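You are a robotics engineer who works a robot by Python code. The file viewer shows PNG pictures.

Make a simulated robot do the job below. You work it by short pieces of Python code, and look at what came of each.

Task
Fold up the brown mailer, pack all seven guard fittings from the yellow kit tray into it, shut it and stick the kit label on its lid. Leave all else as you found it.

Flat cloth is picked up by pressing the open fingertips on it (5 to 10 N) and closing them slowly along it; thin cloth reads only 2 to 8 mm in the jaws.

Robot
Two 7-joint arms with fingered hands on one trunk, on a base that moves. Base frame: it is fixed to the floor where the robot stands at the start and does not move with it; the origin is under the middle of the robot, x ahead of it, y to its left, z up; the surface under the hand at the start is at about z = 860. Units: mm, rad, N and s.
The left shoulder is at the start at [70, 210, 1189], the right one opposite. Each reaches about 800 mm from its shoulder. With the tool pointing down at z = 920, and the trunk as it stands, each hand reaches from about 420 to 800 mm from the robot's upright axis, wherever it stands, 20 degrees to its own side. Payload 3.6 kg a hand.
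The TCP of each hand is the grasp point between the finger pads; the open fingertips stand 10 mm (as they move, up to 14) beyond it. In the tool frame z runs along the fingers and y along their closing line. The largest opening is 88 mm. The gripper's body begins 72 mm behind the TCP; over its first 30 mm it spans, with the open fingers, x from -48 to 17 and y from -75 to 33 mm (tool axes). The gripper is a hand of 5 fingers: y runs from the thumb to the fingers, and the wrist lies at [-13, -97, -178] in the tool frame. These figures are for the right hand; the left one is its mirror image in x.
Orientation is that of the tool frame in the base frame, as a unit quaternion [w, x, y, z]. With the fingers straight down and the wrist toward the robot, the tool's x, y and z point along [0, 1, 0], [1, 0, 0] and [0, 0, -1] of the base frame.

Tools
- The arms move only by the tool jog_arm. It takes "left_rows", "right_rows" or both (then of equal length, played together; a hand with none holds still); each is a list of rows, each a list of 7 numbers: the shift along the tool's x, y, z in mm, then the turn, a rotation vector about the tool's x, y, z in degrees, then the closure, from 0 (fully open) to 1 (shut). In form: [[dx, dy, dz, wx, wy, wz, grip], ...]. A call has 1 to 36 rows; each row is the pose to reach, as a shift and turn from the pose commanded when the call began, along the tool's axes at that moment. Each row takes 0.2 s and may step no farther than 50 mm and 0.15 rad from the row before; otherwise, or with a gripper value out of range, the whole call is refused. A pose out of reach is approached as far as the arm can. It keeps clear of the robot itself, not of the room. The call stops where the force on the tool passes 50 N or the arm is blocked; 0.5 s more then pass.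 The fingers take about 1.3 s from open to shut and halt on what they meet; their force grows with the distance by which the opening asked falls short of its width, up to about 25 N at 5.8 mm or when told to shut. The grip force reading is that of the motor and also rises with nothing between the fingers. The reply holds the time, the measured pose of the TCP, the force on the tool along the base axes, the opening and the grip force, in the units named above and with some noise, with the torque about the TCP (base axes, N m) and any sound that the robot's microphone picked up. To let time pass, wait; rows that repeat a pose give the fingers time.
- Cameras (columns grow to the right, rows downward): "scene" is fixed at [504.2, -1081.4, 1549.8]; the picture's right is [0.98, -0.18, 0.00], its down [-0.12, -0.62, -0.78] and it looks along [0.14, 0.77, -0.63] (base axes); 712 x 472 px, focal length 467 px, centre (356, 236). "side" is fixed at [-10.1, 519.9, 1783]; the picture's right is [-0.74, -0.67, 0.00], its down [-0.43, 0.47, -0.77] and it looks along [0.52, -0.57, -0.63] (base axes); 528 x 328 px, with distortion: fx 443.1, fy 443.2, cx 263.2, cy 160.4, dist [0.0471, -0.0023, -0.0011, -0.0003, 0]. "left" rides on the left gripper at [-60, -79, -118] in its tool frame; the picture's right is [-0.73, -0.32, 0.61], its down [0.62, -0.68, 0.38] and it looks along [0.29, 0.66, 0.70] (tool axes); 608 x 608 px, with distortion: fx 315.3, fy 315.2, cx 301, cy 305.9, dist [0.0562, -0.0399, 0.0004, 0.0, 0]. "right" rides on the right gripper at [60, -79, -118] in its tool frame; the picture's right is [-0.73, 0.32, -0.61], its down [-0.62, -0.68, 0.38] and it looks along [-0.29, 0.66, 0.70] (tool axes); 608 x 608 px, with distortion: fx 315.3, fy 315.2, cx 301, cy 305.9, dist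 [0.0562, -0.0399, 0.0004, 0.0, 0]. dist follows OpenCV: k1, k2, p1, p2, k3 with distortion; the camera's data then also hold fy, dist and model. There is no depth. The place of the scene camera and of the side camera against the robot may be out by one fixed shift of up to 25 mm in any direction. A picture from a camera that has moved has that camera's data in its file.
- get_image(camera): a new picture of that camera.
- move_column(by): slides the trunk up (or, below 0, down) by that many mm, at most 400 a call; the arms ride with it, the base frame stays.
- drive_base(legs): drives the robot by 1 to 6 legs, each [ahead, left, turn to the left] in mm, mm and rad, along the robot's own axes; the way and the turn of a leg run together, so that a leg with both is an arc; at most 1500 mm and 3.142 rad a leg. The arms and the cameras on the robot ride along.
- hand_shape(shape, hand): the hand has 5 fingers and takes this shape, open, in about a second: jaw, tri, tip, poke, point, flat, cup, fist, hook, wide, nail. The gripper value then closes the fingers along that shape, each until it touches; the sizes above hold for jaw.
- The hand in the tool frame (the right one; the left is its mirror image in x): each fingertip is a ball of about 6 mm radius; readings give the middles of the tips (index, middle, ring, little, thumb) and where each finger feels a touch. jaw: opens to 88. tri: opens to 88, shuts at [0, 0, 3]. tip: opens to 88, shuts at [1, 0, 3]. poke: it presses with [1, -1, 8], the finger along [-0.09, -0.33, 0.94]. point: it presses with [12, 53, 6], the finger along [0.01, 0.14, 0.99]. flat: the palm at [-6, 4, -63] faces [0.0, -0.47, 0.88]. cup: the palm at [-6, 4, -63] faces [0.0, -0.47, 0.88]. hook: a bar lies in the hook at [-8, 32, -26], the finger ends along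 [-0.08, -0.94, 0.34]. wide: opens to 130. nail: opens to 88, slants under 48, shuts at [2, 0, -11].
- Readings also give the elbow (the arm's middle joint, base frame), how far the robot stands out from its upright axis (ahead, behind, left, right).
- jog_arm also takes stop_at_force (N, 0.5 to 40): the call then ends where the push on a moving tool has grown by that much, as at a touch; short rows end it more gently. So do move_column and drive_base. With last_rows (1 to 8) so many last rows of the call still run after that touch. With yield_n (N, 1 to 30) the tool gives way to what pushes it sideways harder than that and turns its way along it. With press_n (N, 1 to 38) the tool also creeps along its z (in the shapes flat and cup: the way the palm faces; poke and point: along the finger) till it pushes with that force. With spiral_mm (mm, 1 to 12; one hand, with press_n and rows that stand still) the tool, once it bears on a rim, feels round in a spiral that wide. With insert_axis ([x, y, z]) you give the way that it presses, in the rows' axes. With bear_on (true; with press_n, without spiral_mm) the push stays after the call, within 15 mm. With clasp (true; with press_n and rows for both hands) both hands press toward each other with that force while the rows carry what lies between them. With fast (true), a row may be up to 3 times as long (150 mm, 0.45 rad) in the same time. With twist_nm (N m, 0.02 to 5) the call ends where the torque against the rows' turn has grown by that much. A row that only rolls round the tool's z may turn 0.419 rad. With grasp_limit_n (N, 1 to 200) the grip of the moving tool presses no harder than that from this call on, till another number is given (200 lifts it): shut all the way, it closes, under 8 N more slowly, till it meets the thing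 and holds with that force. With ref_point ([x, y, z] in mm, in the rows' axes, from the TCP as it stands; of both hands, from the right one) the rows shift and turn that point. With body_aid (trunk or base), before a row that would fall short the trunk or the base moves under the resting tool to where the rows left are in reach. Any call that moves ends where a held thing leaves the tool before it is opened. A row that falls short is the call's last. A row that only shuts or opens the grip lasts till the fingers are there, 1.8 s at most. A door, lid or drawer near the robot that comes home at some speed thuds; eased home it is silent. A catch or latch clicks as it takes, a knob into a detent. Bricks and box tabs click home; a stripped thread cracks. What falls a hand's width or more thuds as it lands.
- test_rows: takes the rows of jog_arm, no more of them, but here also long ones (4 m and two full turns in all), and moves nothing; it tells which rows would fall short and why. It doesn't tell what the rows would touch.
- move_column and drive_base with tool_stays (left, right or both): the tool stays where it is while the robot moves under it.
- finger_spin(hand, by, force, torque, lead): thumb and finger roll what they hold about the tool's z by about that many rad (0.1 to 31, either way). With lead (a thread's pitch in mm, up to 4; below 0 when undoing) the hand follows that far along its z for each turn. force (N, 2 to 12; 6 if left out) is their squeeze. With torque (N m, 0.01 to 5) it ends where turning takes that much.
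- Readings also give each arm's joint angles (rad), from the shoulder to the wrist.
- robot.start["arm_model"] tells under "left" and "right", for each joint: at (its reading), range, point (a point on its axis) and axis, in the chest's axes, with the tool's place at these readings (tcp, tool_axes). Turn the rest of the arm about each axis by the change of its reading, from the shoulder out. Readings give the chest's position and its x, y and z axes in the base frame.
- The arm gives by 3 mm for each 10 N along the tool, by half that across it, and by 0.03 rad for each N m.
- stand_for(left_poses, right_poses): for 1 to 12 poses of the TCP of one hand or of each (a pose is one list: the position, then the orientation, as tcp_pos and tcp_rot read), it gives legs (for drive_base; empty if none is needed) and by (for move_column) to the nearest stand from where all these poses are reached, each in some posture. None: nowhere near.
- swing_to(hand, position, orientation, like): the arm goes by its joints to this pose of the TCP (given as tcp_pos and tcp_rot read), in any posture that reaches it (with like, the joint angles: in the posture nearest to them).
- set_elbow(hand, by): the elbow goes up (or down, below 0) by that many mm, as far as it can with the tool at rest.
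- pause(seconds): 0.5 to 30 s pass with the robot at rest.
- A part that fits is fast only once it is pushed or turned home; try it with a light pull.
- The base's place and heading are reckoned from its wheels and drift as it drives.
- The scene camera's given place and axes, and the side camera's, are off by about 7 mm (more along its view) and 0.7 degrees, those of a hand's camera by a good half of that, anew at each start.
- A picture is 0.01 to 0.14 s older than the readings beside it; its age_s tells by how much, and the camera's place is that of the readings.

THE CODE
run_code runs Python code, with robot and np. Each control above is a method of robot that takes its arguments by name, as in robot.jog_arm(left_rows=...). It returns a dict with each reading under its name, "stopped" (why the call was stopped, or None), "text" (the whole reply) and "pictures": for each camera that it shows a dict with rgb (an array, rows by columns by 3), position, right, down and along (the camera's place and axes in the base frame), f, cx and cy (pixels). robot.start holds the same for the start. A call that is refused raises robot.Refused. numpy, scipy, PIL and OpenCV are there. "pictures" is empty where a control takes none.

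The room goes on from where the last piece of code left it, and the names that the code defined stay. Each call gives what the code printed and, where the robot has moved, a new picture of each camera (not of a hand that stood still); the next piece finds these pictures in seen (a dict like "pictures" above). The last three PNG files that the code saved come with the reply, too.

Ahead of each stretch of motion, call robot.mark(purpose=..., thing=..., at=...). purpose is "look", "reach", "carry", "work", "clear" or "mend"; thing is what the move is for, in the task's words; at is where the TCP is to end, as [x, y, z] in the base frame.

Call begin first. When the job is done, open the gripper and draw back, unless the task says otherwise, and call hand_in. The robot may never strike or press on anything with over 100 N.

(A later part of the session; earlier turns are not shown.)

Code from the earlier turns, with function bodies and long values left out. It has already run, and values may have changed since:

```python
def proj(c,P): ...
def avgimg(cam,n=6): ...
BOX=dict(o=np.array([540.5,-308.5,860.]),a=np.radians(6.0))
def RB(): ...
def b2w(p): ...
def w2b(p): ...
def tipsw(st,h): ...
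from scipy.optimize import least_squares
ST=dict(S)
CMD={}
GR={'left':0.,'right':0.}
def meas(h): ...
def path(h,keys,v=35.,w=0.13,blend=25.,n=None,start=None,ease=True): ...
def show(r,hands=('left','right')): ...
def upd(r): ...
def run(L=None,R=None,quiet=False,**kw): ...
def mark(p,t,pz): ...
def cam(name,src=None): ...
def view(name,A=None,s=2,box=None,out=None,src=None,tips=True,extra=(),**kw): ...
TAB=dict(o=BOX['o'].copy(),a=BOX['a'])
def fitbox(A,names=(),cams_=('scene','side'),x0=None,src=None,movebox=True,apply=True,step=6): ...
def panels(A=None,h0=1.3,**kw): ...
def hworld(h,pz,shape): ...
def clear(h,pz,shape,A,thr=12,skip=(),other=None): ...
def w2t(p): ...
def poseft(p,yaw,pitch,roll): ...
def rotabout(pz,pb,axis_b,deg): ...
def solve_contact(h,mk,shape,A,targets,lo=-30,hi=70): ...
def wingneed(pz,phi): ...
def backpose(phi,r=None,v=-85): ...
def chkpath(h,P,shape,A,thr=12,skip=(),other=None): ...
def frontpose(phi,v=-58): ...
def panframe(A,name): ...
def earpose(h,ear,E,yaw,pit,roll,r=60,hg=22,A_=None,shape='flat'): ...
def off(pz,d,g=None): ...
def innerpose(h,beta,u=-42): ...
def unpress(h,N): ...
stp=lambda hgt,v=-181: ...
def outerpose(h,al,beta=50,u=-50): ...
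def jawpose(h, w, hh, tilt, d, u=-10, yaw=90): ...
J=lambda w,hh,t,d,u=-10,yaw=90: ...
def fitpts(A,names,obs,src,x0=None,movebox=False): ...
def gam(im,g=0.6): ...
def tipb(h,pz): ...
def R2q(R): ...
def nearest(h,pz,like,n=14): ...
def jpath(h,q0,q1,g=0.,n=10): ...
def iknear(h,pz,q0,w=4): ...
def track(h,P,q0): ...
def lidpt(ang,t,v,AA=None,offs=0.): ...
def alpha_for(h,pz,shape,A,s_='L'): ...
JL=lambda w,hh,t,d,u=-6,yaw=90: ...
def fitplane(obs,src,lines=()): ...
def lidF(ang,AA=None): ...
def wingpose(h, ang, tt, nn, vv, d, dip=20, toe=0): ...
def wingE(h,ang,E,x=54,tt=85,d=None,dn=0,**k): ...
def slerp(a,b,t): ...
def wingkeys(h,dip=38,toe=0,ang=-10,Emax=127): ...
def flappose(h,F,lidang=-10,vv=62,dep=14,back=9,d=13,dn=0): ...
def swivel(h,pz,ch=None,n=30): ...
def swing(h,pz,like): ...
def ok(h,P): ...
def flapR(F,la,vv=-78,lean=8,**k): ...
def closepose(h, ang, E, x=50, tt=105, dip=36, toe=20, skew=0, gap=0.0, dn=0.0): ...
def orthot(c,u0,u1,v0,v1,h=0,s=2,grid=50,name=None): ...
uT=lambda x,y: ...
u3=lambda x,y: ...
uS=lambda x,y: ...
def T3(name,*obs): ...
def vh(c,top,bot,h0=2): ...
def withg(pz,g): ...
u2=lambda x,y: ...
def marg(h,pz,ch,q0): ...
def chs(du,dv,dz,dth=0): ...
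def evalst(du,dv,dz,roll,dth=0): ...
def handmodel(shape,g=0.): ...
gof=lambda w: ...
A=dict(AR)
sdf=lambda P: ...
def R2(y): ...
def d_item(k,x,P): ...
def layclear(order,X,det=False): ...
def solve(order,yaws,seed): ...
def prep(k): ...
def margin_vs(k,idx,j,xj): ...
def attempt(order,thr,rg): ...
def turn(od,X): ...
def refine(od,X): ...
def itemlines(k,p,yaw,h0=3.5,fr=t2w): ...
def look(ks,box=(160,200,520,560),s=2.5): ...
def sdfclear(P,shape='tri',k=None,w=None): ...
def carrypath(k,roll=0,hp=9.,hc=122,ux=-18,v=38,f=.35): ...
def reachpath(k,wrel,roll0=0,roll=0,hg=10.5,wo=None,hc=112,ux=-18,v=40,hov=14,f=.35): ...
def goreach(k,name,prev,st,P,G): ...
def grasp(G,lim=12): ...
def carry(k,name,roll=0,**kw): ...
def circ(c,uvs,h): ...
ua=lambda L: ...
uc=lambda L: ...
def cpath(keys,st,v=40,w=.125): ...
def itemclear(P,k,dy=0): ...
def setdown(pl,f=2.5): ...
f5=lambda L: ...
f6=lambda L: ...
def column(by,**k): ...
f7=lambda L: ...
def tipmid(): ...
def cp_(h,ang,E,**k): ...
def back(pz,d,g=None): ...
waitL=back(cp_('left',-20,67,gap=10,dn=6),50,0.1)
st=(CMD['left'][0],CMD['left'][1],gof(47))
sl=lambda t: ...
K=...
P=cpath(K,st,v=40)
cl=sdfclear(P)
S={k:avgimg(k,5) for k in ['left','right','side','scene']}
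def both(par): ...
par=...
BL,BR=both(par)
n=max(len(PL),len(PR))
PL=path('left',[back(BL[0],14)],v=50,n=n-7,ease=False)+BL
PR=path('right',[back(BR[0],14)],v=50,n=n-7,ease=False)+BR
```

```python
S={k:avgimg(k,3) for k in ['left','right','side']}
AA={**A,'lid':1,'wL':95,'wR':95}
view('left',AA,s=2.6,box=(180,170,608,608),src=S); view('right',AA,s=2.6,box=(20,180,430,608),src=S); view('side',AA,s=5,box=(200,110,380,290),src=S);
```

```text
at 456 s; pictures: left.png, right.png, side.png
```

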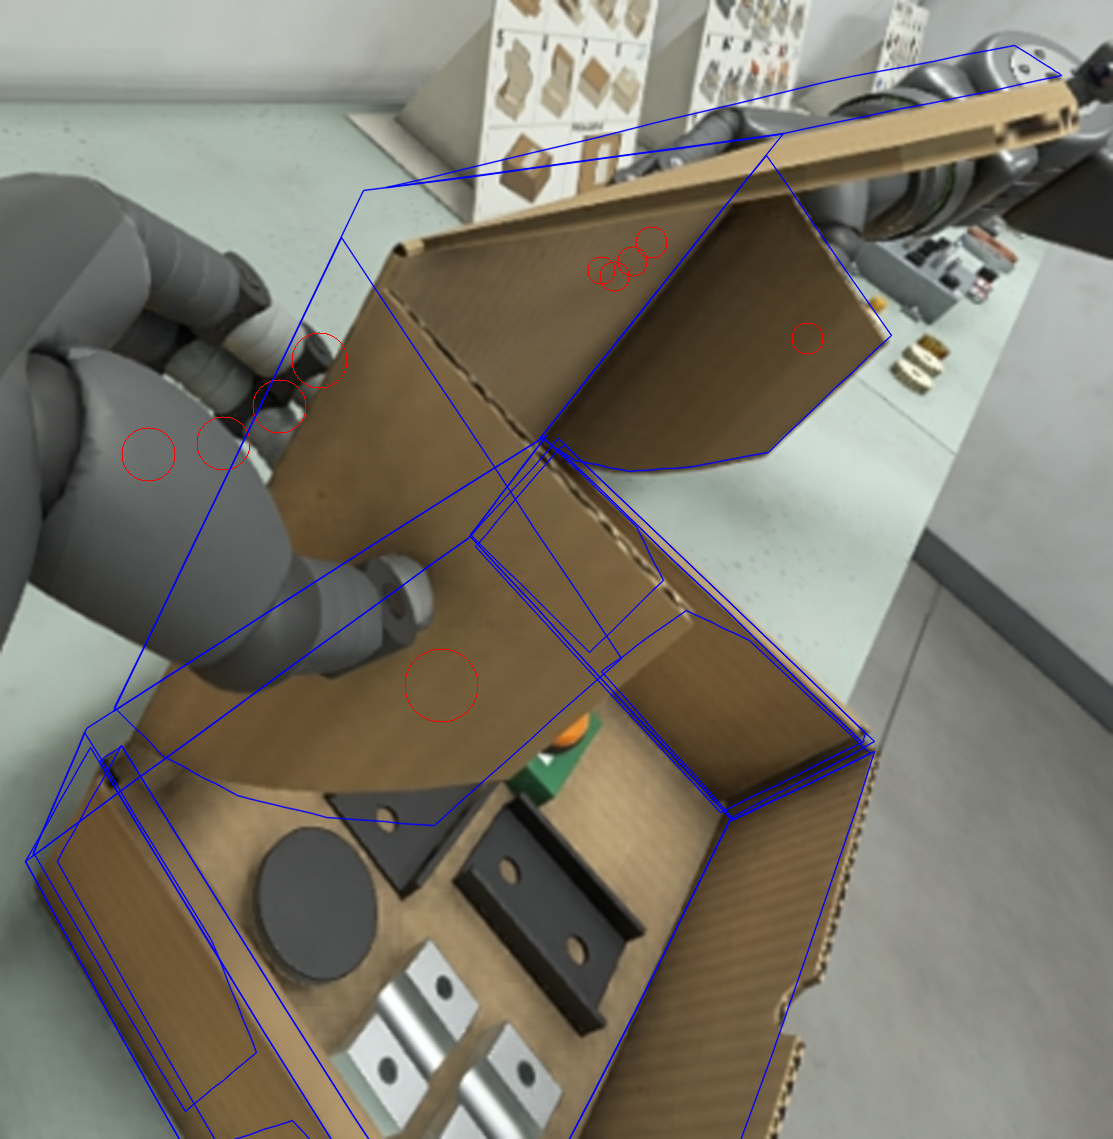

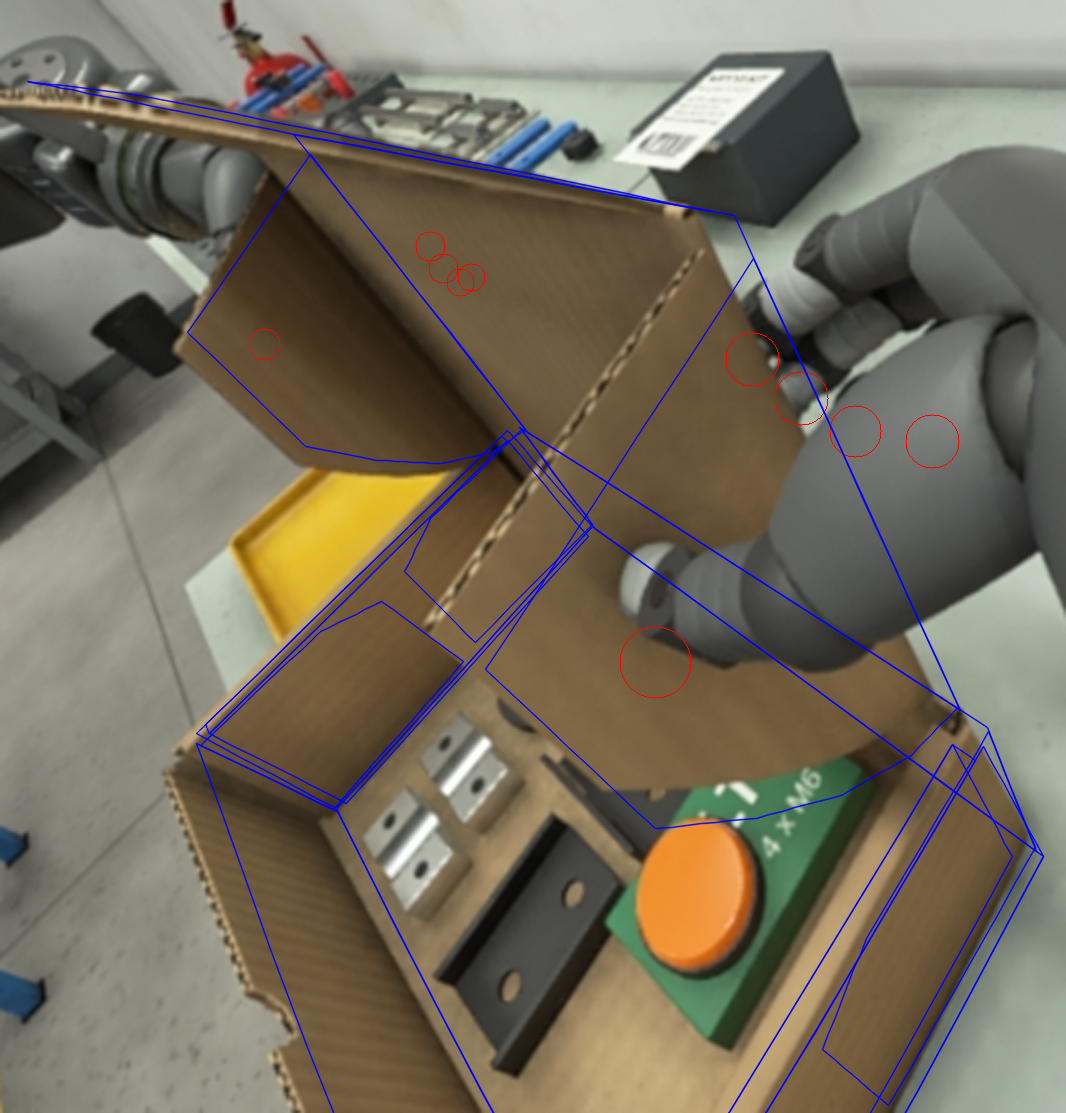

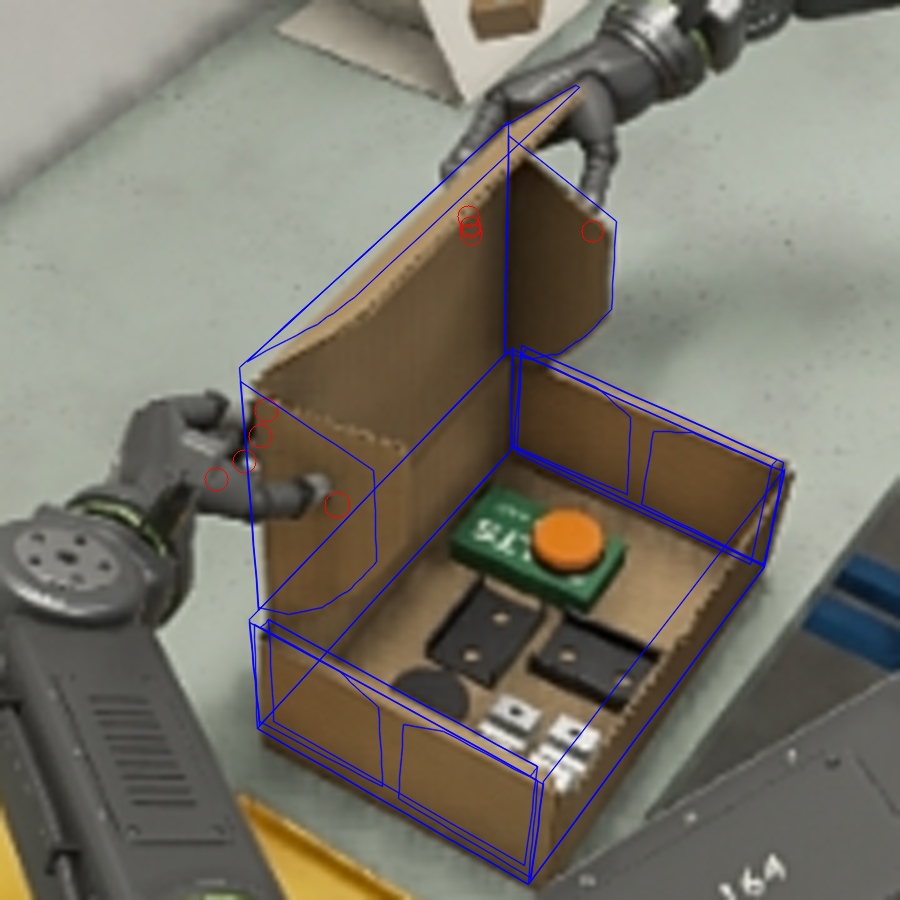

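```python
print(ST['left_fingertips'],ST['right_fingertips'],GR)
r=robot.pause(seconds=0.5); upd(r); show(r); print(ST['left_fingertips'],ST['right_fingertips'])
print(w2b(tipsw(ST,'left')).round(1),w2b(tipsw(ST,'right')).round(1))
```

```text
[[-4.8, 33.8, 2.8], [8.6, 31.7, 3.4], [23.6, 31.9, 0.6], [36.1, 34.5, -9.4], [0.1, -36.8, 1.7]] [[5.0, 32.7, 3.7], [-9.1, 32.4, 2.9], [-23.5, 32.8, 0.2], [-36.2, 35.6, -10.6], [-0.4, -33.0, 3.0]] {'left': 0.3944962972622344, 'right': 0.3944962972622344}
t 456.8 stopped: None
left tcp [ 70.7  108.17 187.  ] err [-0.35  3.45  0.6 ] 0.3 F [0.1  2.31 1.  ] w 28.7 gf 0.5 elb [-206.  436.  316.] q [ 0.8   0.99 -1.09  1.63  2.34 -0.72 -0.06]
right tcp [  70.73 -107.17  190.6 ] err [-0.32 -2.45  4.2 ] 0.3 F [ 0.78 -0.2   0.1 ] w 37.3 gf 1.2 elb [-190. -455.  320.] q [ 0.93  0.92 -1.24  1.64  2.33 -0.63 -0.01]
  > left_mean force: [-0.07, 1.9, 0.34]
  > left_touch: [-, -, -, -, [-1.1, -18.8, 6.0]]
  > right_mean force: [0.5, -0.54, 0.28]
  > right_touch: [[5.7, 21.1, 5.0], -, -, -, [2.2, -21.5, 6.2]]
[[-4.9, 19.9, 3.3], [9.7, 19.0, 2.9], [22.2, 14.4, 0.1], [35.8, 16.1, -9.9], [0.1, -22.4, 1.8]] [[5.1, 25.2, 3.1], [-9.2, 23.9, 3.2], [-23.2, 19.7, 0.6], [-36.0, 21.5, -10.6], [-0.8, -24.8, 2.0]]
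[[ 86.9  95.4 189.2]
 [ 88.3 102.1 176.3]
 [ 87.  111.4 166.4]
 [ 94.3 124.4 158.4]
 [ 49.6 115.8 187. ]] [[  91.9  -92.4  192.9]
 [  92.7  -98.7  180.1]
 [  91.9 -108.4  168.8]
 [  99.7 -122.1  162.1]
 [  47.4 -115.9  189.9]]
at 457 s; pictures: scene, right, left, side
```

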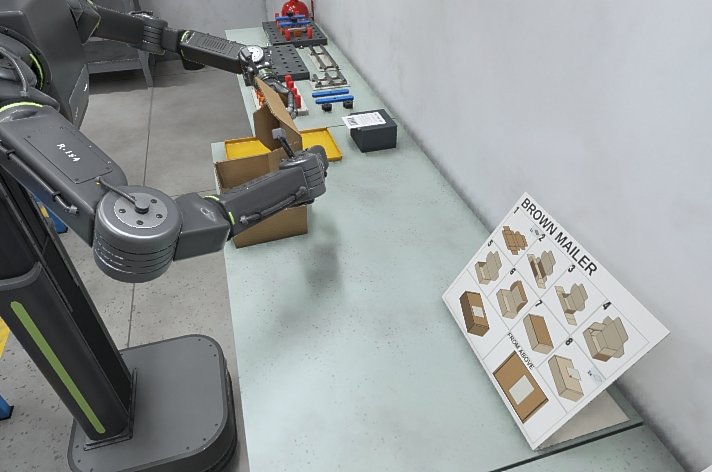

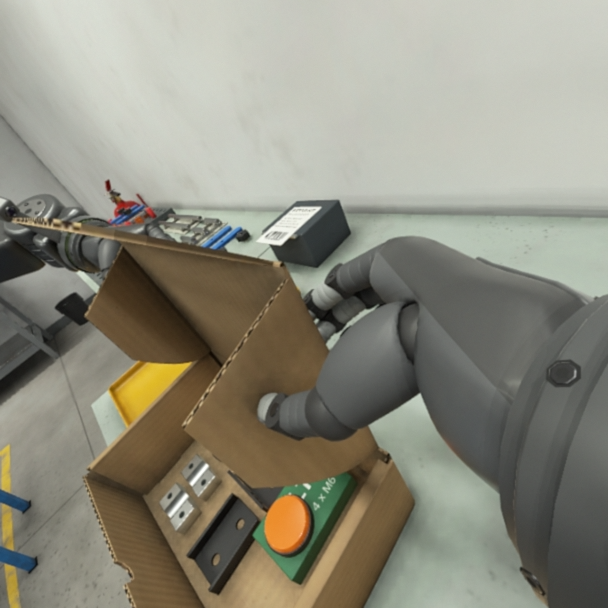

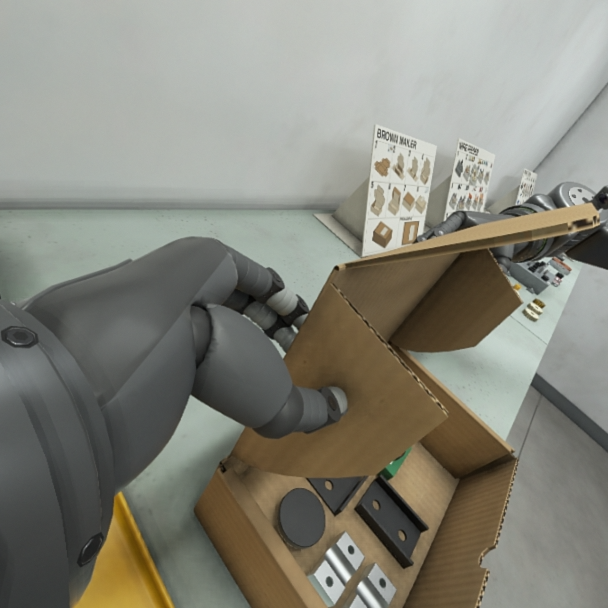

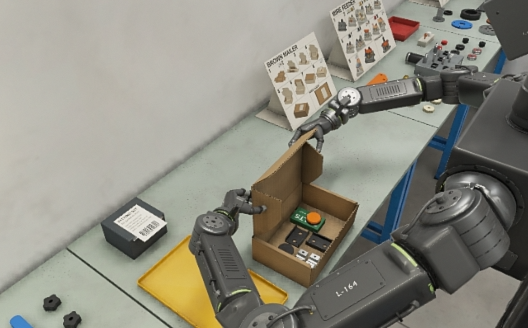

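```python
S={k:avgimg(k,3) for k in ['left','right','side','scene']}
BOX0={'o':BOX['o'].copy(),'a':BOX['a']}
AA=fitbox({**A,'lid':8,'wL':102,'wR':100},('lid','wL','wR','flap','back'),cams_=('left','right','side'),src=S,x0=[-5,0,4],step=4)
print({k:round(float(v),1) for k,v in AA.items()})
view('left',AA,s=2.6,box=(180,170,608,608),src=S); view('right',AA,s=2.6,box=(20,180,430,608),src=S); view('side',AA,s=5,box=(200,110,380,290),src=S);
```

```text
fit [ -7.68   2.13  13.13   2.53 105.    95.75  46.02  85.54] box in table frame [-83.32 173.42   0.  ] 4.27 edge -112.3
{'front': 88.5, 'back': 85.5, 'lid': 2.5, 'wR': 95.8, 'eBR': 90.0, 'eFR': 90.0, 'sR': 90.0, 'iR': 90.0, 'oR': 90.0, 'eFL': 90.0, 'eBL': 90.0, 'wL': 105.0, 'oL': 90.0, 'sL': 90.0, 'iL': 90.0, 'flap': 46.0}
at 457 s; pictures: left.png, right.png, side.png
```

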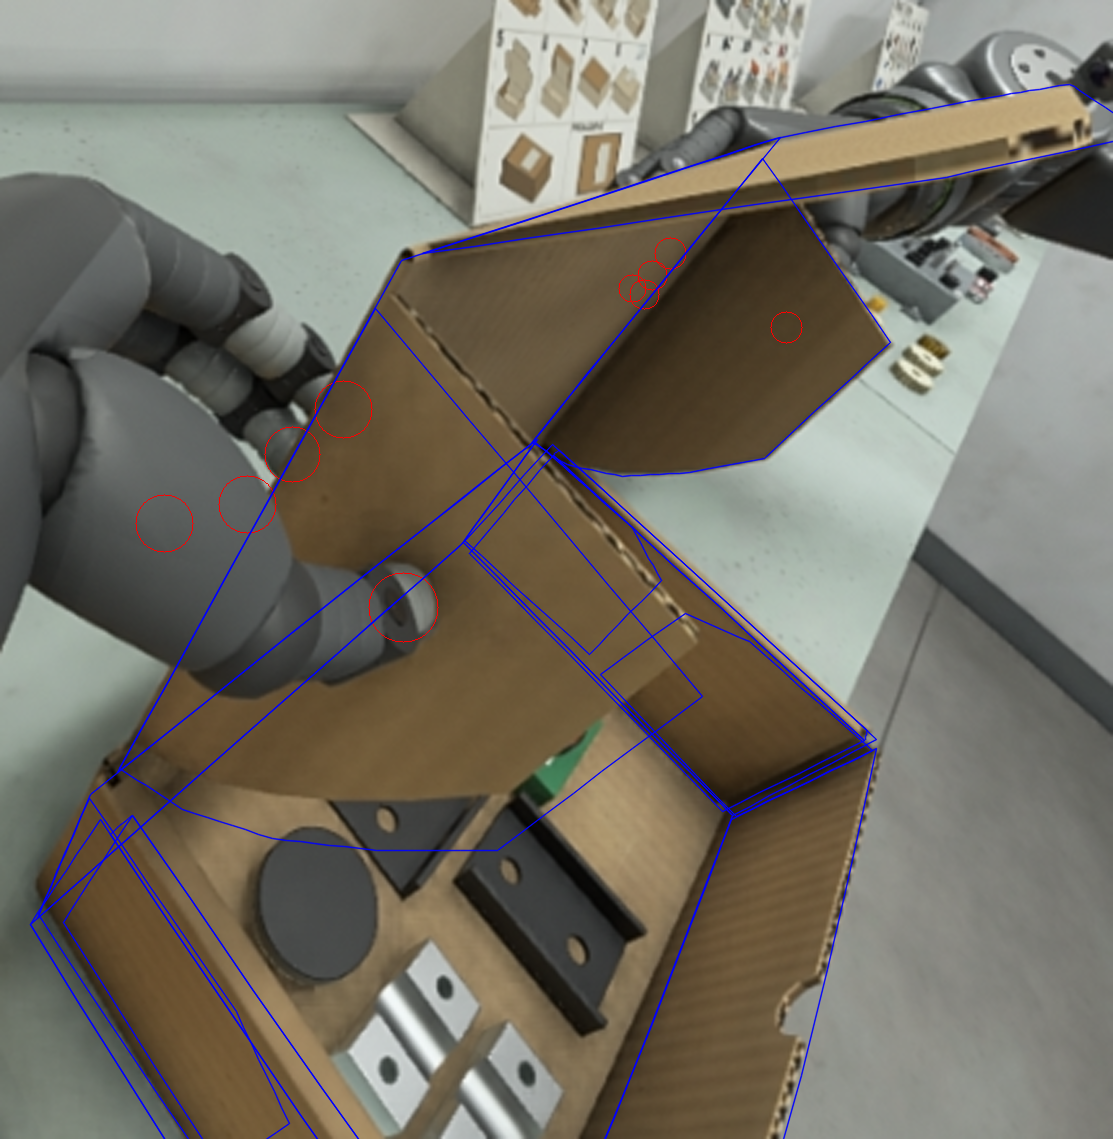

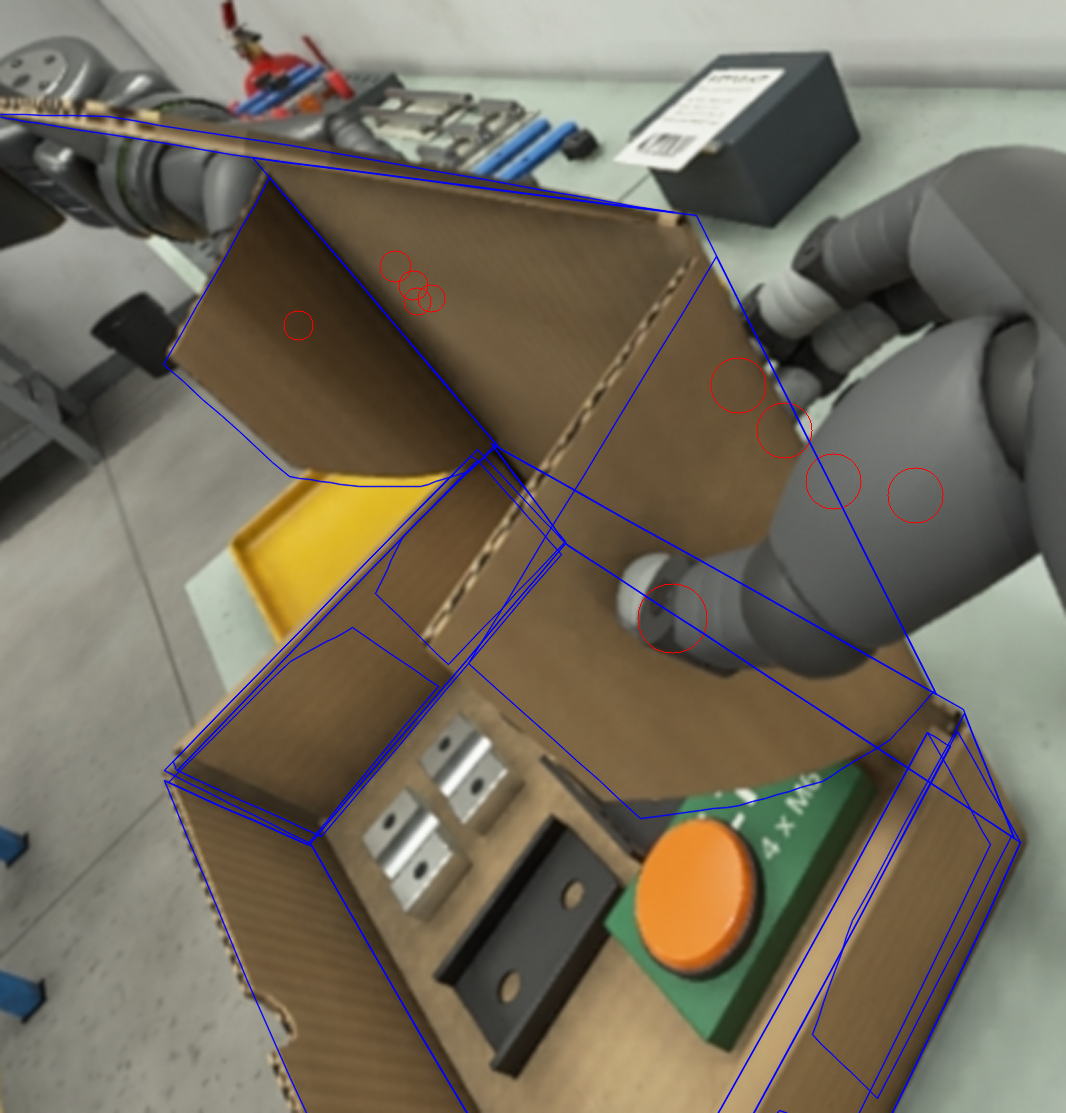

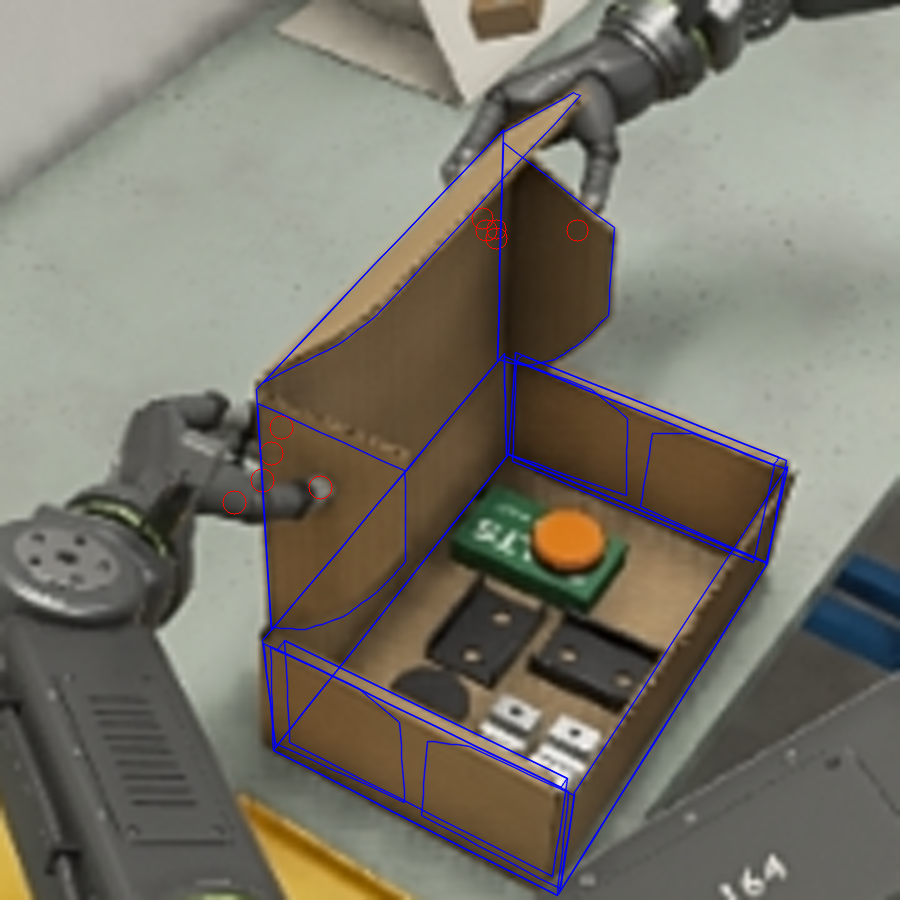

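```python
BOX['o'],BOX['a']=BOX0['o'].copy(),BOX0['a']
fl=lambda x,y:((x+.5)/2.6-.5+180,(y+.5)/2.6-.5+170); fr=lambda x,y:((x+.5)/2.6-.5+20,(y+.5)/2.6-.5+180); fs=lambda x,y:((x+.5)/5-.5+200,(y+.5)/5-.5+110)
PNn=panels(A); print({k:PNn[k].round(0).tolist() for k in ('base','front','lid','wL','wR','iL','oL')})
def fitp(obs,AA,names,src,apply=True):
    o0,a0=BOX['o'].copy(),BOX['a']; Rb=RB(); cs={k:cam(k,src) for k in src}
    def f(x):
        BOX['o']=o0+Rb@[x[0],x[1],0]; BOX['a']=a0+np.radians(x[2]); A2={**AA,**dict(zip(names,x[3:]))}; PN=panels(A2); out=[]
        for c,n,i,uv in obs:
            p=b2w(PN[n][i]); d=np.linalg.norm(p-cs[c]['position']); out+=list((proj(cs[c],p)-np.array(uv))*d/cs[c]['f']*(.6 if c in('side','scene') else 1))
        f.A=A2; return np.array(out)
    s=least_squares(f,[0,0,0]+[AA.get(k,0) for k in names],loss='soft_l1',f_scale=2); f(s.x); print(s.x.round(1)); print(s.fun.reshape(-1,2).round(1).tolist())
    print('box in TAB',w2t(BOX['o']).round(1),round(np.degrees(BOX['a']-TAB['a']),2))
    if not apply: BOX['o'],BOX['a']=o0,a0
    return f.A
obs=[('left','base',2,fl(37,885)),('left','front',2,fl(876,752)),('left','lid',3-1,fl(405,252)),('left','wL',5,fl(697,633)),('left','wR',5,fl(890,342)),('left','wR',4,fl(768,458)),
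     ('right','base',1,fr(1026,838)),('right','front',1,fr(165,773)),('right','lid',1,fr(690,213)),('right','wR',5,fr(427,642)),('right','wL',5,fr(165,358)),
     ('side','base',2,fs(263,745)),('side','front',2,fs(793,476)),('side','lid',2,fs(257,386)),('side','wR',5,fs(612,230))]
AA=fitp(obs,{**A,'lid':3,'wL':100,'wR':98},('lid','wL','wR','back','front','ry'),S,apply=False)
```

```text
{'base': [[-82.0, -128.0, 1.0], [82.0, -128.0, 1.0], [82.0, 128.0, 1.0], [-82.0, 128.0, 1.0]], 'front': [[-82.0, 126.0, 1.0], [-84.0, 126.0, 80.0], [-84.0, -126.0, 80.0], [-82.0, -126.0, 1.0]], 'lid': [[87.0, -118.0, 80.0], [151.0, -118.0, 227.0], [151.0, 118.0, 227.0], [87.0, 118.0, 80.0]], 'wL': [[88.0, 118.0, 82.0], [75.0, 127.0, 92.0], [65.0, 137.0, 112.0], [61.0, 146.0, 138.0], [59.0, 153.0, 166.0], [83.0, 153.0, 220.0], [147.0, 118.0, 220.0]], 'wR': [[88.0, -118.0, 82.0], [74.0, -125.0, 92.0], [63.0, -133.0, 113.0], [58.0, -140.0, 140.0], [56.0, -146.0, 168.0], [79.0, -146.0, 222.0], [147.0, -118.0, 220.0]], 'iL': [[78.0, 121.0, 82.0], [76.0, 121.0, 5.0], [-76.0, 121.0, 5.0], [-78.0, 121.0, 82.0]], 'oL': [[82.0, 128.0, 1.0], [82.0, 128.0, 82.0], [-82.0, 128.0, 82.0], [-82.0, 128.0, 1.0]]}
[ -3.3   1.5   2.4  -2.8 110.9 102.2  89.2  86.4  -0.9]
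[[-4.3, 4.7], [0.3, 1.0], [-0.0, -1.6], [1.9, 1.6], [1.9, 0.4], [-0.0, 2.0], [1.4, -0.0], [3.5, 1.5], [0.8, 0.5], [1.7, -0.3], [3.1, -0.5], [0.6, -1.5], [-1.3, -2.0], [-0.6, -1.1], [-0.8, 0.2]]
box in TAB [-78.9 172.9   0. ] 3.4
at 457 s; pictures: none, as the robot has not moved
```

```python
BOX['o']=BOX0['o']+RB()@[-4,1.5,0]; BOX['a']=BOX0['a']+np.radians(2.0); A.update(back=89.,front=87.,lid=0.,wL=105.,wR=101.)
def cpg(h,ang,E,w=57,**k):
    # fixed opening: choose the thumb's lever so that the fingers just touch the lid
    from scipy.optimize import brentq
    x=brentq(lambda x:cp_(h,ang,E,x=x,**k)[2]-gof(w),30,68); cpg.x=x; return withg(cp_(h,ang,E,x=x,**k),gof(w))
par=[(2,102,107,0),(7,101,105,0),(13,100,102,1),(19,100,99,3),(25,100,96,5)]
PL=[cpg('left',a,E,tt=t,skew=s) for a,E,t,s in par]; PR=[cpg('right',a,E,tt=t,skew=s) for a,E,t,s in par]; print(cpg.x)
print(w2b(CMD['left'][0]),w2b(PL[0][0]),w2b(CMD['right'][0]),w2b(PR[0][0]))
if ok('left',PL) and ok('right',PR):
    mark('work','lid of the brown mailer',PR[-1]); r=run(L=PL,R=PR,stop_at_force=10); print(ST['left_fingertips'],ST['right_fingertips'])
```

```text
53.55631681473102
[ 78.61 100.54 186.4 ] [ 59.42 100.58 187.34] [  71.3  -108.78  186.4 ] [  59.42 -100.58  187.34]
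t 460.1 stopped: None
left tcp [ 24.7  103.74 157.5 ] err [-0.24  1.28  0.69] 0.4 F [1.96 2.   2.2 ] w 39.5 gf 1.5 elb [-250.  461.  300.] q [ 0.4   1.08 -0.87  1.88  2.44 -0.44 -0.6 ]
right tcp [  25.41 -105.54  160.3 ] err [ 0.47 -3.07  3.49] 0.1 F [-0.49 -1.13  0.2 ] w 40.6 gf 0.6 elb [-249. -459.  289.] q [ 0.61  0.97 -1.05  1.81  2.36 -0.47 -0.52]
  > left_touch: [[-5.5, 22.2, 5.0], [9.5, 21.5, 5.3], -, -, [-1.8, -22.1, 6.4]]
  > right_touch: [-, -, [-23.2, 17.2, 3.1], -, [2.0, -25.7, 5.4]]
  > left joints allow a turn about the tool's z of: [1.222, -0.175]
  > right joints allow a turn about the tool's z of: [0.175, -1.222]
[[-5.0, 26.7, 2.5], [8.8, 24.4, 3.9], [22.9, 24.2, 0.3], [35.6, 23.0, -10.7], [-0.4, -26.3, 2.6]] [[5.1, 25.2, 3.1], [-8.9, 24.6, 3.2], [-22.9, 20.8, 1.7], [-36.1, 21.9, -9.9], [-0.3, -29.2, 2.8]]
at 460 s; pictures: scene, right, left, side
```

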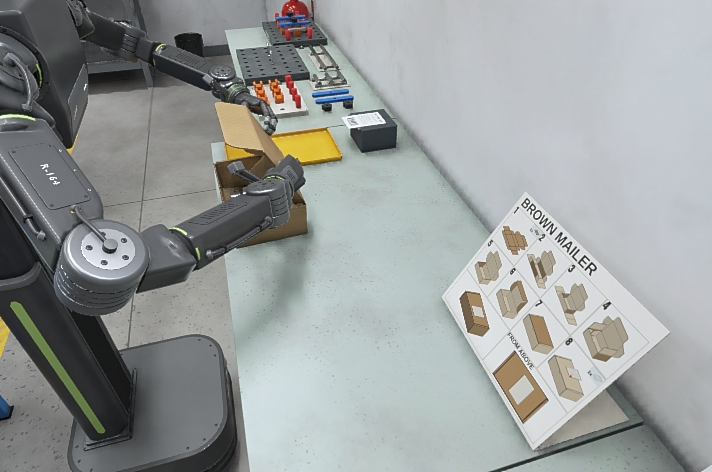

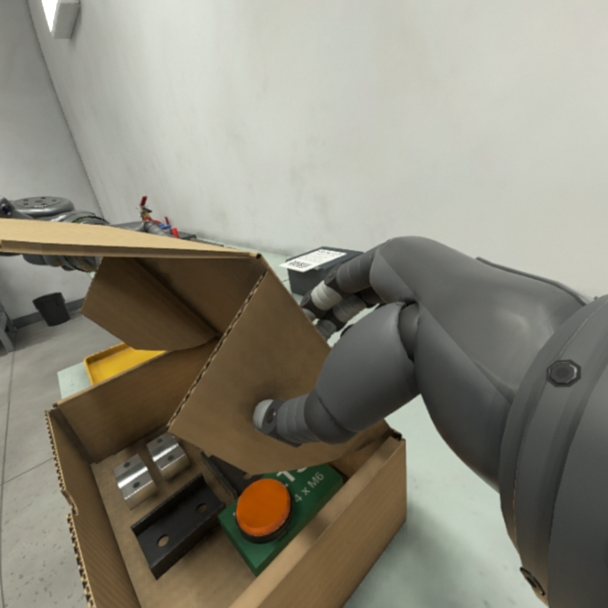

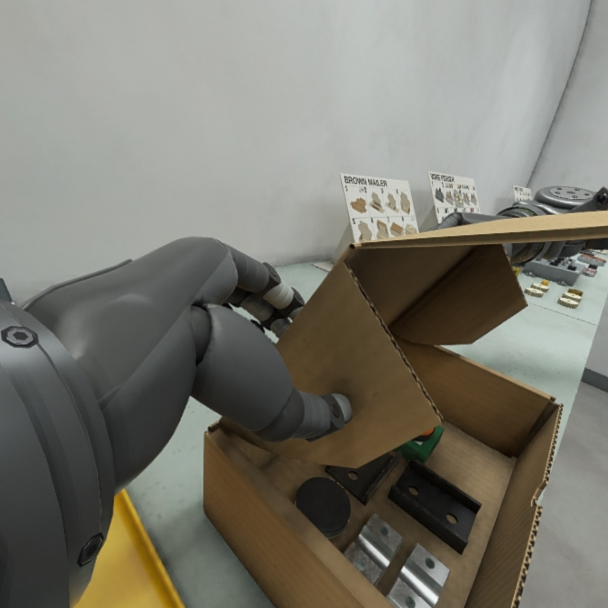

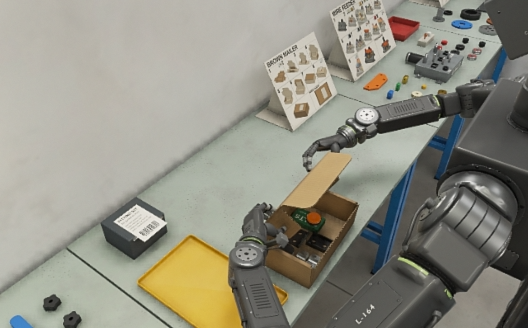

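```python
S={k:avgimg(k,3) for k in ['left','right','side','scene']}
print(w2b(tipsw(ST,'left')).round(1).tolist(),w2b(tipsw(ST,'right')).round(1).tolist())
AA={**A,'lid':30,'wL':100,'wR':100}
view('left',AA,s=2.6,box=(180,200,608,608),src=S); view('right',AA,s=2.6,box=(0,200,430,608),src=S); view('side',AA,s=5,box=(210,120,380,300),src=S);
```

```text
[[45.0, 88.9, 168.0], [49.2, 94.5, 155.8], [56.2, 103.4, 146.7], [63.1, 118.1, 142.4], [1.2, 112.0, 148.5]] [[44.2, -90.6, 170.1], [50.2, -96.6, 158.9], [53.7, -105.2, 147.7], [63.0, -119.7, 144.0], [-0.2, -115.3, 149.8]]
at 460 s; pictures: left.png, right.png, side.png
```

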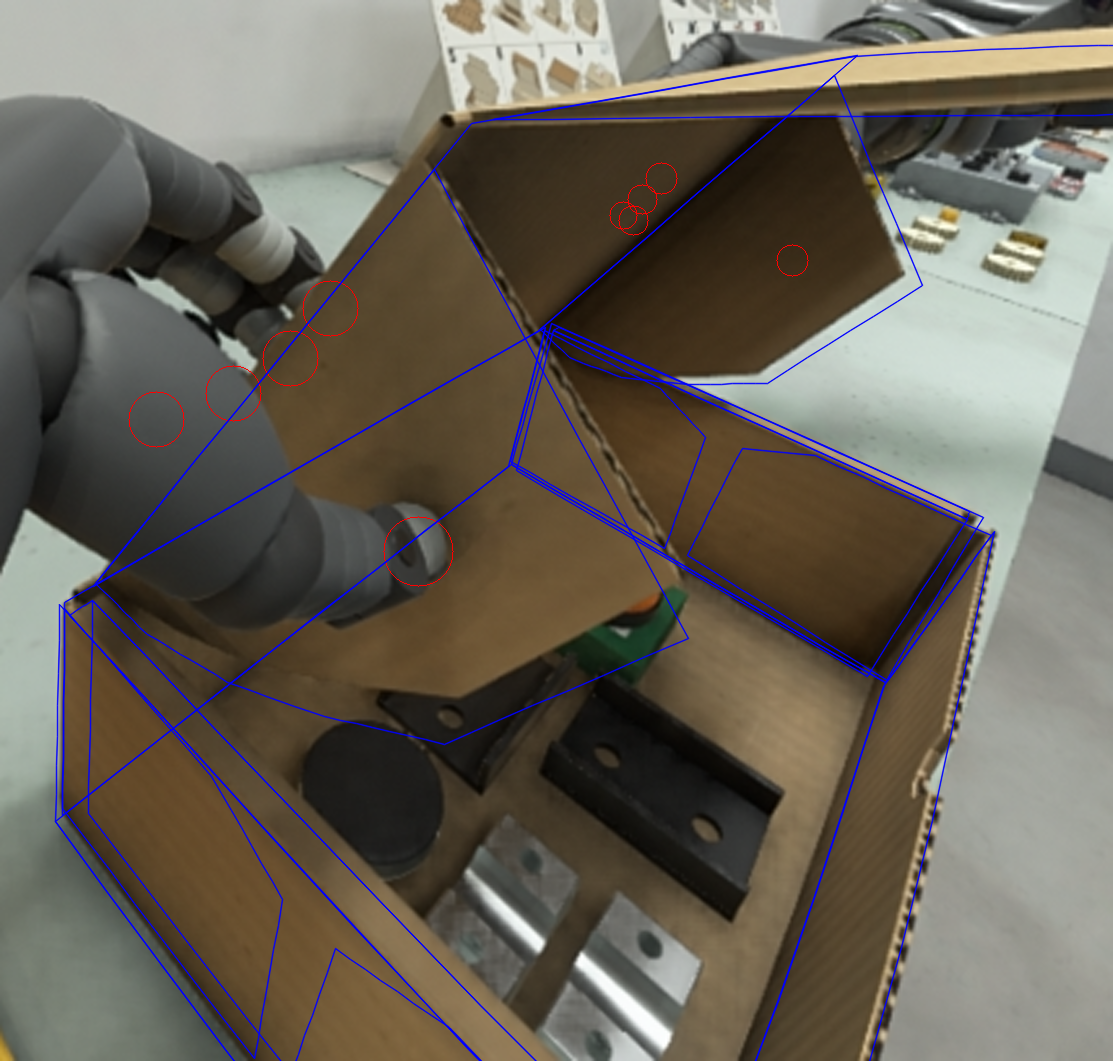

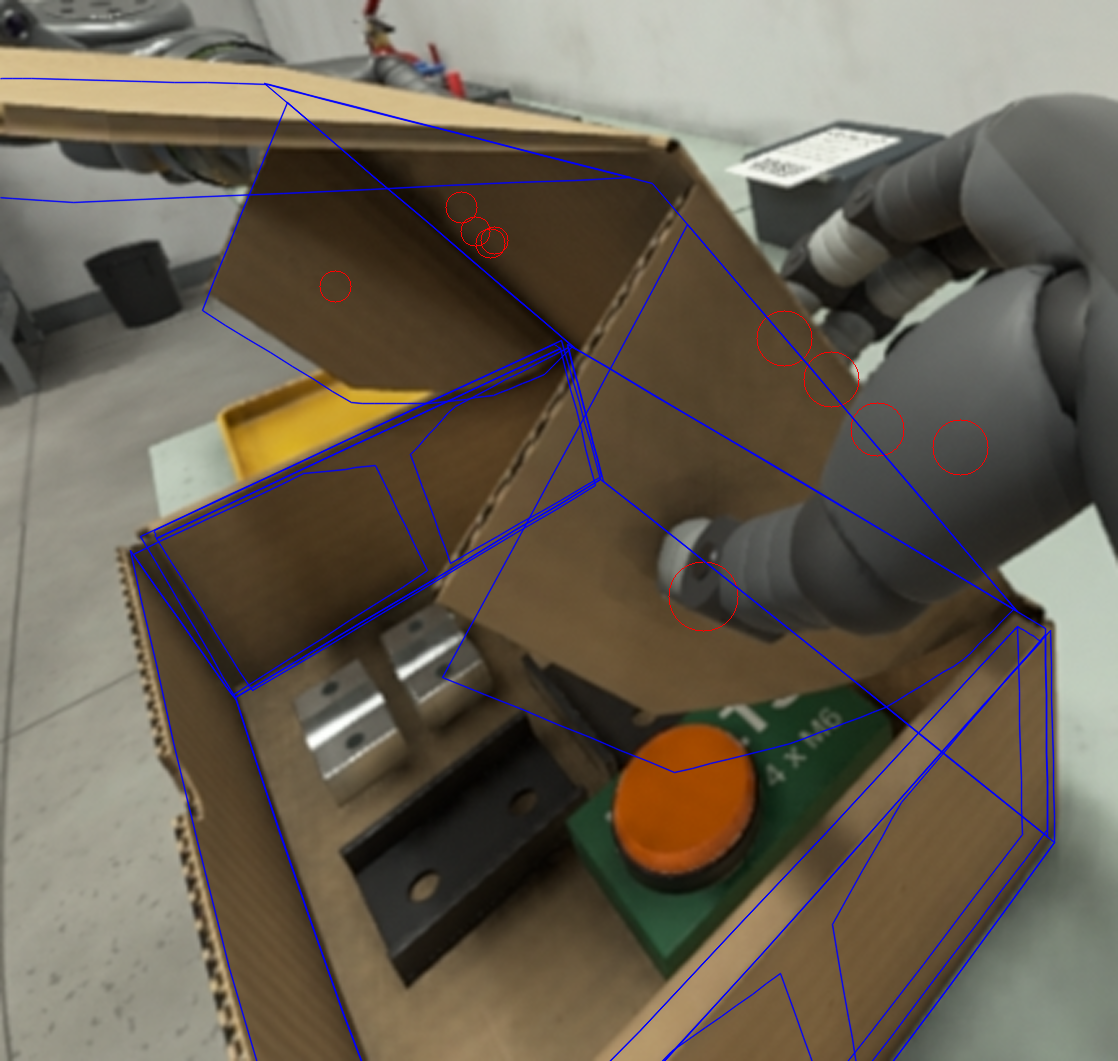

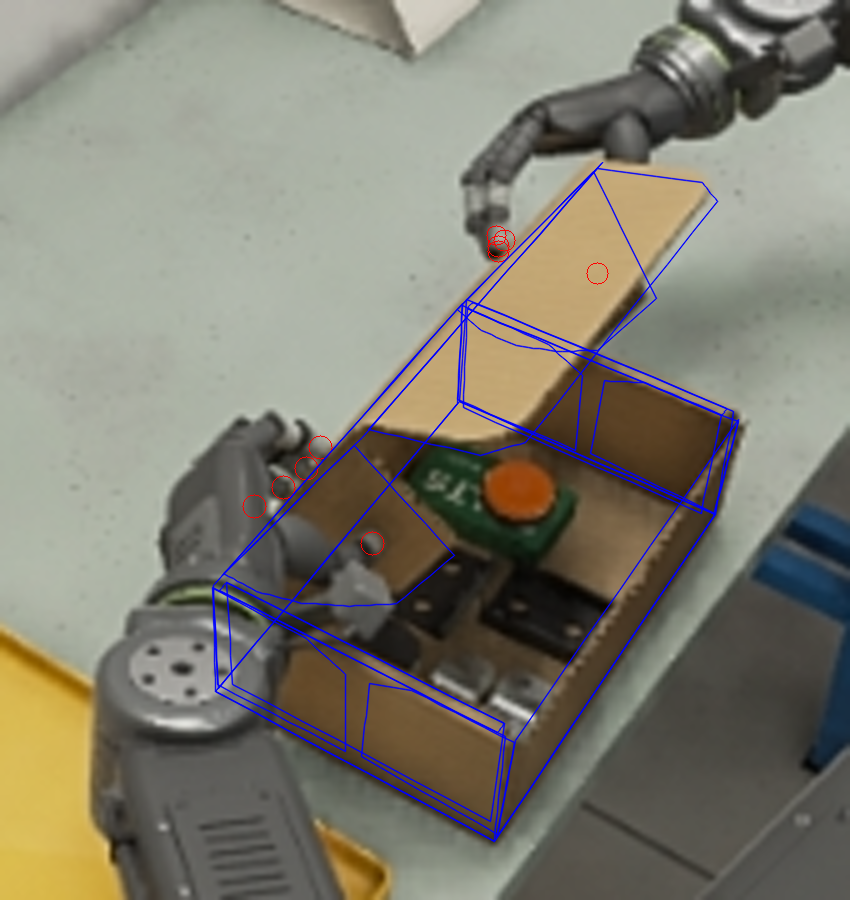

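```python
HG=lidF(0)[0]; print(HG)
def arc(h,deg,out=0,inn=0,base=None):
    pz=base or (CMD[h][0],CMD[h][1],GR[h]); sv=1 if h=='left' else -1
    return off(rotabout(pz,HG,[0,1,0],-deg),[0,sv*out,-inn])
st=[(4,0,1),(9,0,2),(14,1,3),(18,3,3.5),(21,5,4)]
PL=[arc('left',*s) for s in st]; PR=[arc('right',*s) for s in st]
for h,P in (('left',PL),('right',PR)): print(clear(h,withg(P[-1],gof(40)),'jaw',{**A,'lid':49,'wL':96,'wR':96},thr=14)[:8])
if ok('left',PL) and ok('right',PR):
    r=run(L=PL,R=PR,stop_at_force=10); print(w2b(tipsw(ST,'left')).round(1).tolist(),w2b(tipsw(ST,'right')).round(1).tolist())
```

```text
[83.38  0.   80.29]
[(-8, 'index', 'lid'), (-6, 'middle', 'lid'), (-4, 'ring', 'lid'), (-4, 'thumb', 'wL'), (4, 'ring', 'wL'), (5, 'little', 'lid'), (5, 'little', 'wL'), (10, 'middle', 'wL')]
[(-8, 'index', 'lid'), (-6, 'middle', 'lid'), (-4, 'ring', 'lid'), (-4, 'thumb', 'wR'), (4, 'ring', 'wR'), (5, 'little', 'lid'), (5, 'little', 'wR'), (10, 'middle', 'wR')]
t 462.4 stopped: None
left tcp [ -0.57 110.9  128.5 ] err [-1.97  3.44  1.72] 0.3 F [ 0.07 -0.82  3.  ] w 42.1 gf 0.7 elb [-309.  442.  246.] q [-0.01  0.94 -0.5   1.88  2.5  -0.52 -1.18]
right tcp [   3.21 -107.3   130.5 ] err [1.81 0.16 3.72] 0.2 F [-0.31 -0.66  1.4 ] w 40.7 gf 0.3 elb [-304. -444.  236.] q [ 0.23  0.88 -0.73  1.82  2.44 -0.51 -1.11]
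  > left_touch: [[-4.6, 24.2, 5.4], [9.1, 23.4, 4.9], [23.2, 20.8, 3.5], -, [-1.7, -24.0, 7.0]]
  > right_touch: [-, -, [-23.0, 17.8, 3.3], -, [1.9, -27.0, 5.7]]
  > left joints allow a turn about the tool's z of: [2.094, -0.873]
  > right joints allow a turn about the tool's z of: [1.047, -2.094]
[[15.0, 94.3, 146.3], [24.7, 101.0, 136.6], [33.4, 110.4, 130.3], [40.7, 125.3, 128.2], [-19.5, 120.2, 112.0]] [[18.7, -92.1, 146.2], [26.8, -98.4, 138.1], [34.4, -107.6, 130.2], [44.2, -121.4, 128.8], [-17.0, -117.1, 111.6]]
at 462 s; pictures: scene, right, left, side
```

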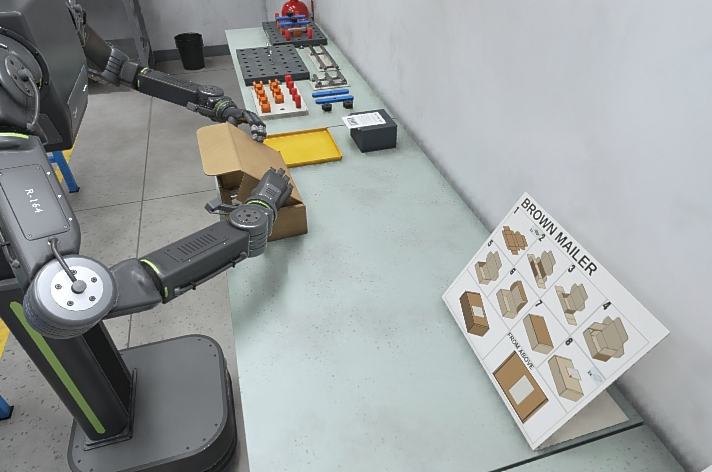

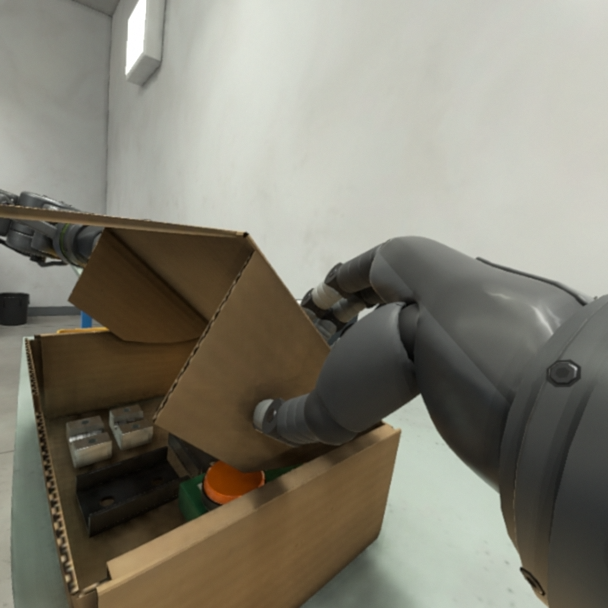

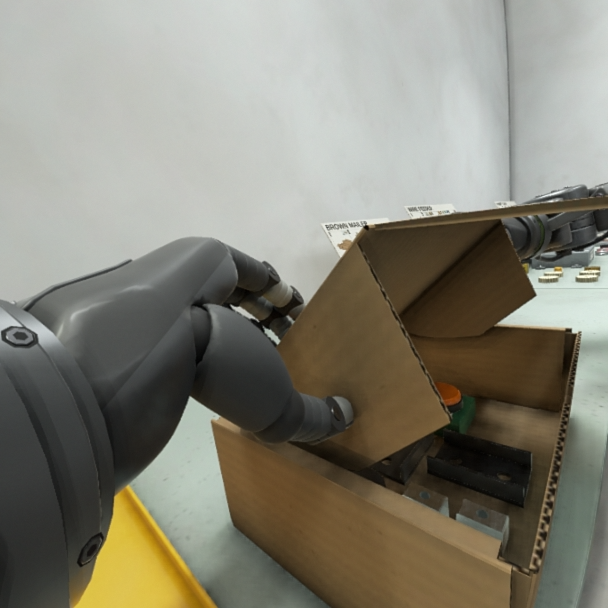

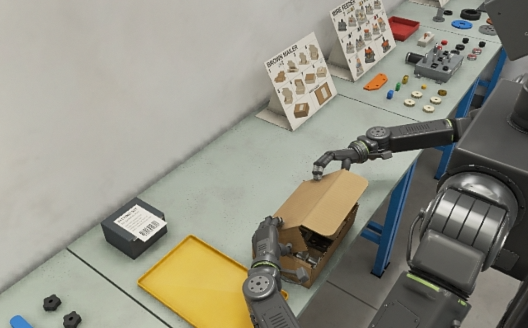

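```python
S={k:avgimg(k,3) for k in ['left','right','side','scene']}
AA={**A,'lid':51,'wL':98,'wR':100,'flap':44}
view('left',AA,s=2.6,box=(180,180,608,608),src=S); view('right',AA,s=2.6,box=(0,180,430,608),src=S); view('side',AA,s=5,box=(230,130,390,300),src=S)
pm=(meas('left')[0],meas('left')[1],gof(42))
for d in ([0,0,0],[10,3,-15],[14,4,-22]):
    pz=off(pm,d); print(d,clear('left',pz,'jaw',{**AA,'lid':58,'wL':91},thr=30,skip=('lid','wL','eBL','eFL'))[:9]); W=hworld('left',pz,'jaw'); print({k:(w2t(b2w(W[k][0][np.argmin(W[k][0][:,2]-W[k][1])])).round().tolist(),round(float((W[k][0][:,2]-W[k][1]).min()))) for k in ('wrist','flange','cam','palm')})
```

```text
[0, 0, 0] [(24, 'thumb', 'iL'), (24, 'thumb', 'oL'), (24, 'thumb', 'sL')]
{'wrist': ([-158.0, 469.0, 168.0], 118), 'flange': ([-127.0, 410.0, 135.0], 120), 'cam': ([-199.0, 388.0, 186.0], 163), 'palm': ([-101.0, 397.0, 149.0], 133)}
[10, 3, -15] [(9, 'thumb', 'iL'), (9, 'thumb', 'oL'), (9, 'thumb', 'sL'), (27, 'little', 'oL'), (27, 'little', 'sL'), (27, 'ring', 'iL'), (27, 'ring', 'sL'), (29, 'little', 'iL'), (29, 'ring', 'oL')]
{'wrist': ([-148.0, 473.0, 153.0], 103), 'flange': ([-117.0, 414.0, 120.0], 105), 'cam': ([-189.0, 391.0, 171.0], 148), 'palm': ([-91.0, 401.0, 134.0], 118)}
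[14, 4, -22] [(2, 'thumb', 'iL'), (2, 'thumb', 'oL'), (2, 'thumb', 'sL'), (20, 'little', 'oL'), (20, 'little', 'sL'), (20, 'ring', 'iL'), (20, 'ring', 'sL'), (22, 'little', 'iL'), (22, 'ring', 'oL')]
{'wrist': ([-144.0, 474.0, 146.0], 96), 'flange': ([-113.0, 415.0, 113.0], 98), 'cam': ([-185.0, 393.0, 164.0], 141), 'palm': ([-87.0, 402.0, 127.0], 111)}
at 462 s; pictures: left.png, right.png, side.png
```

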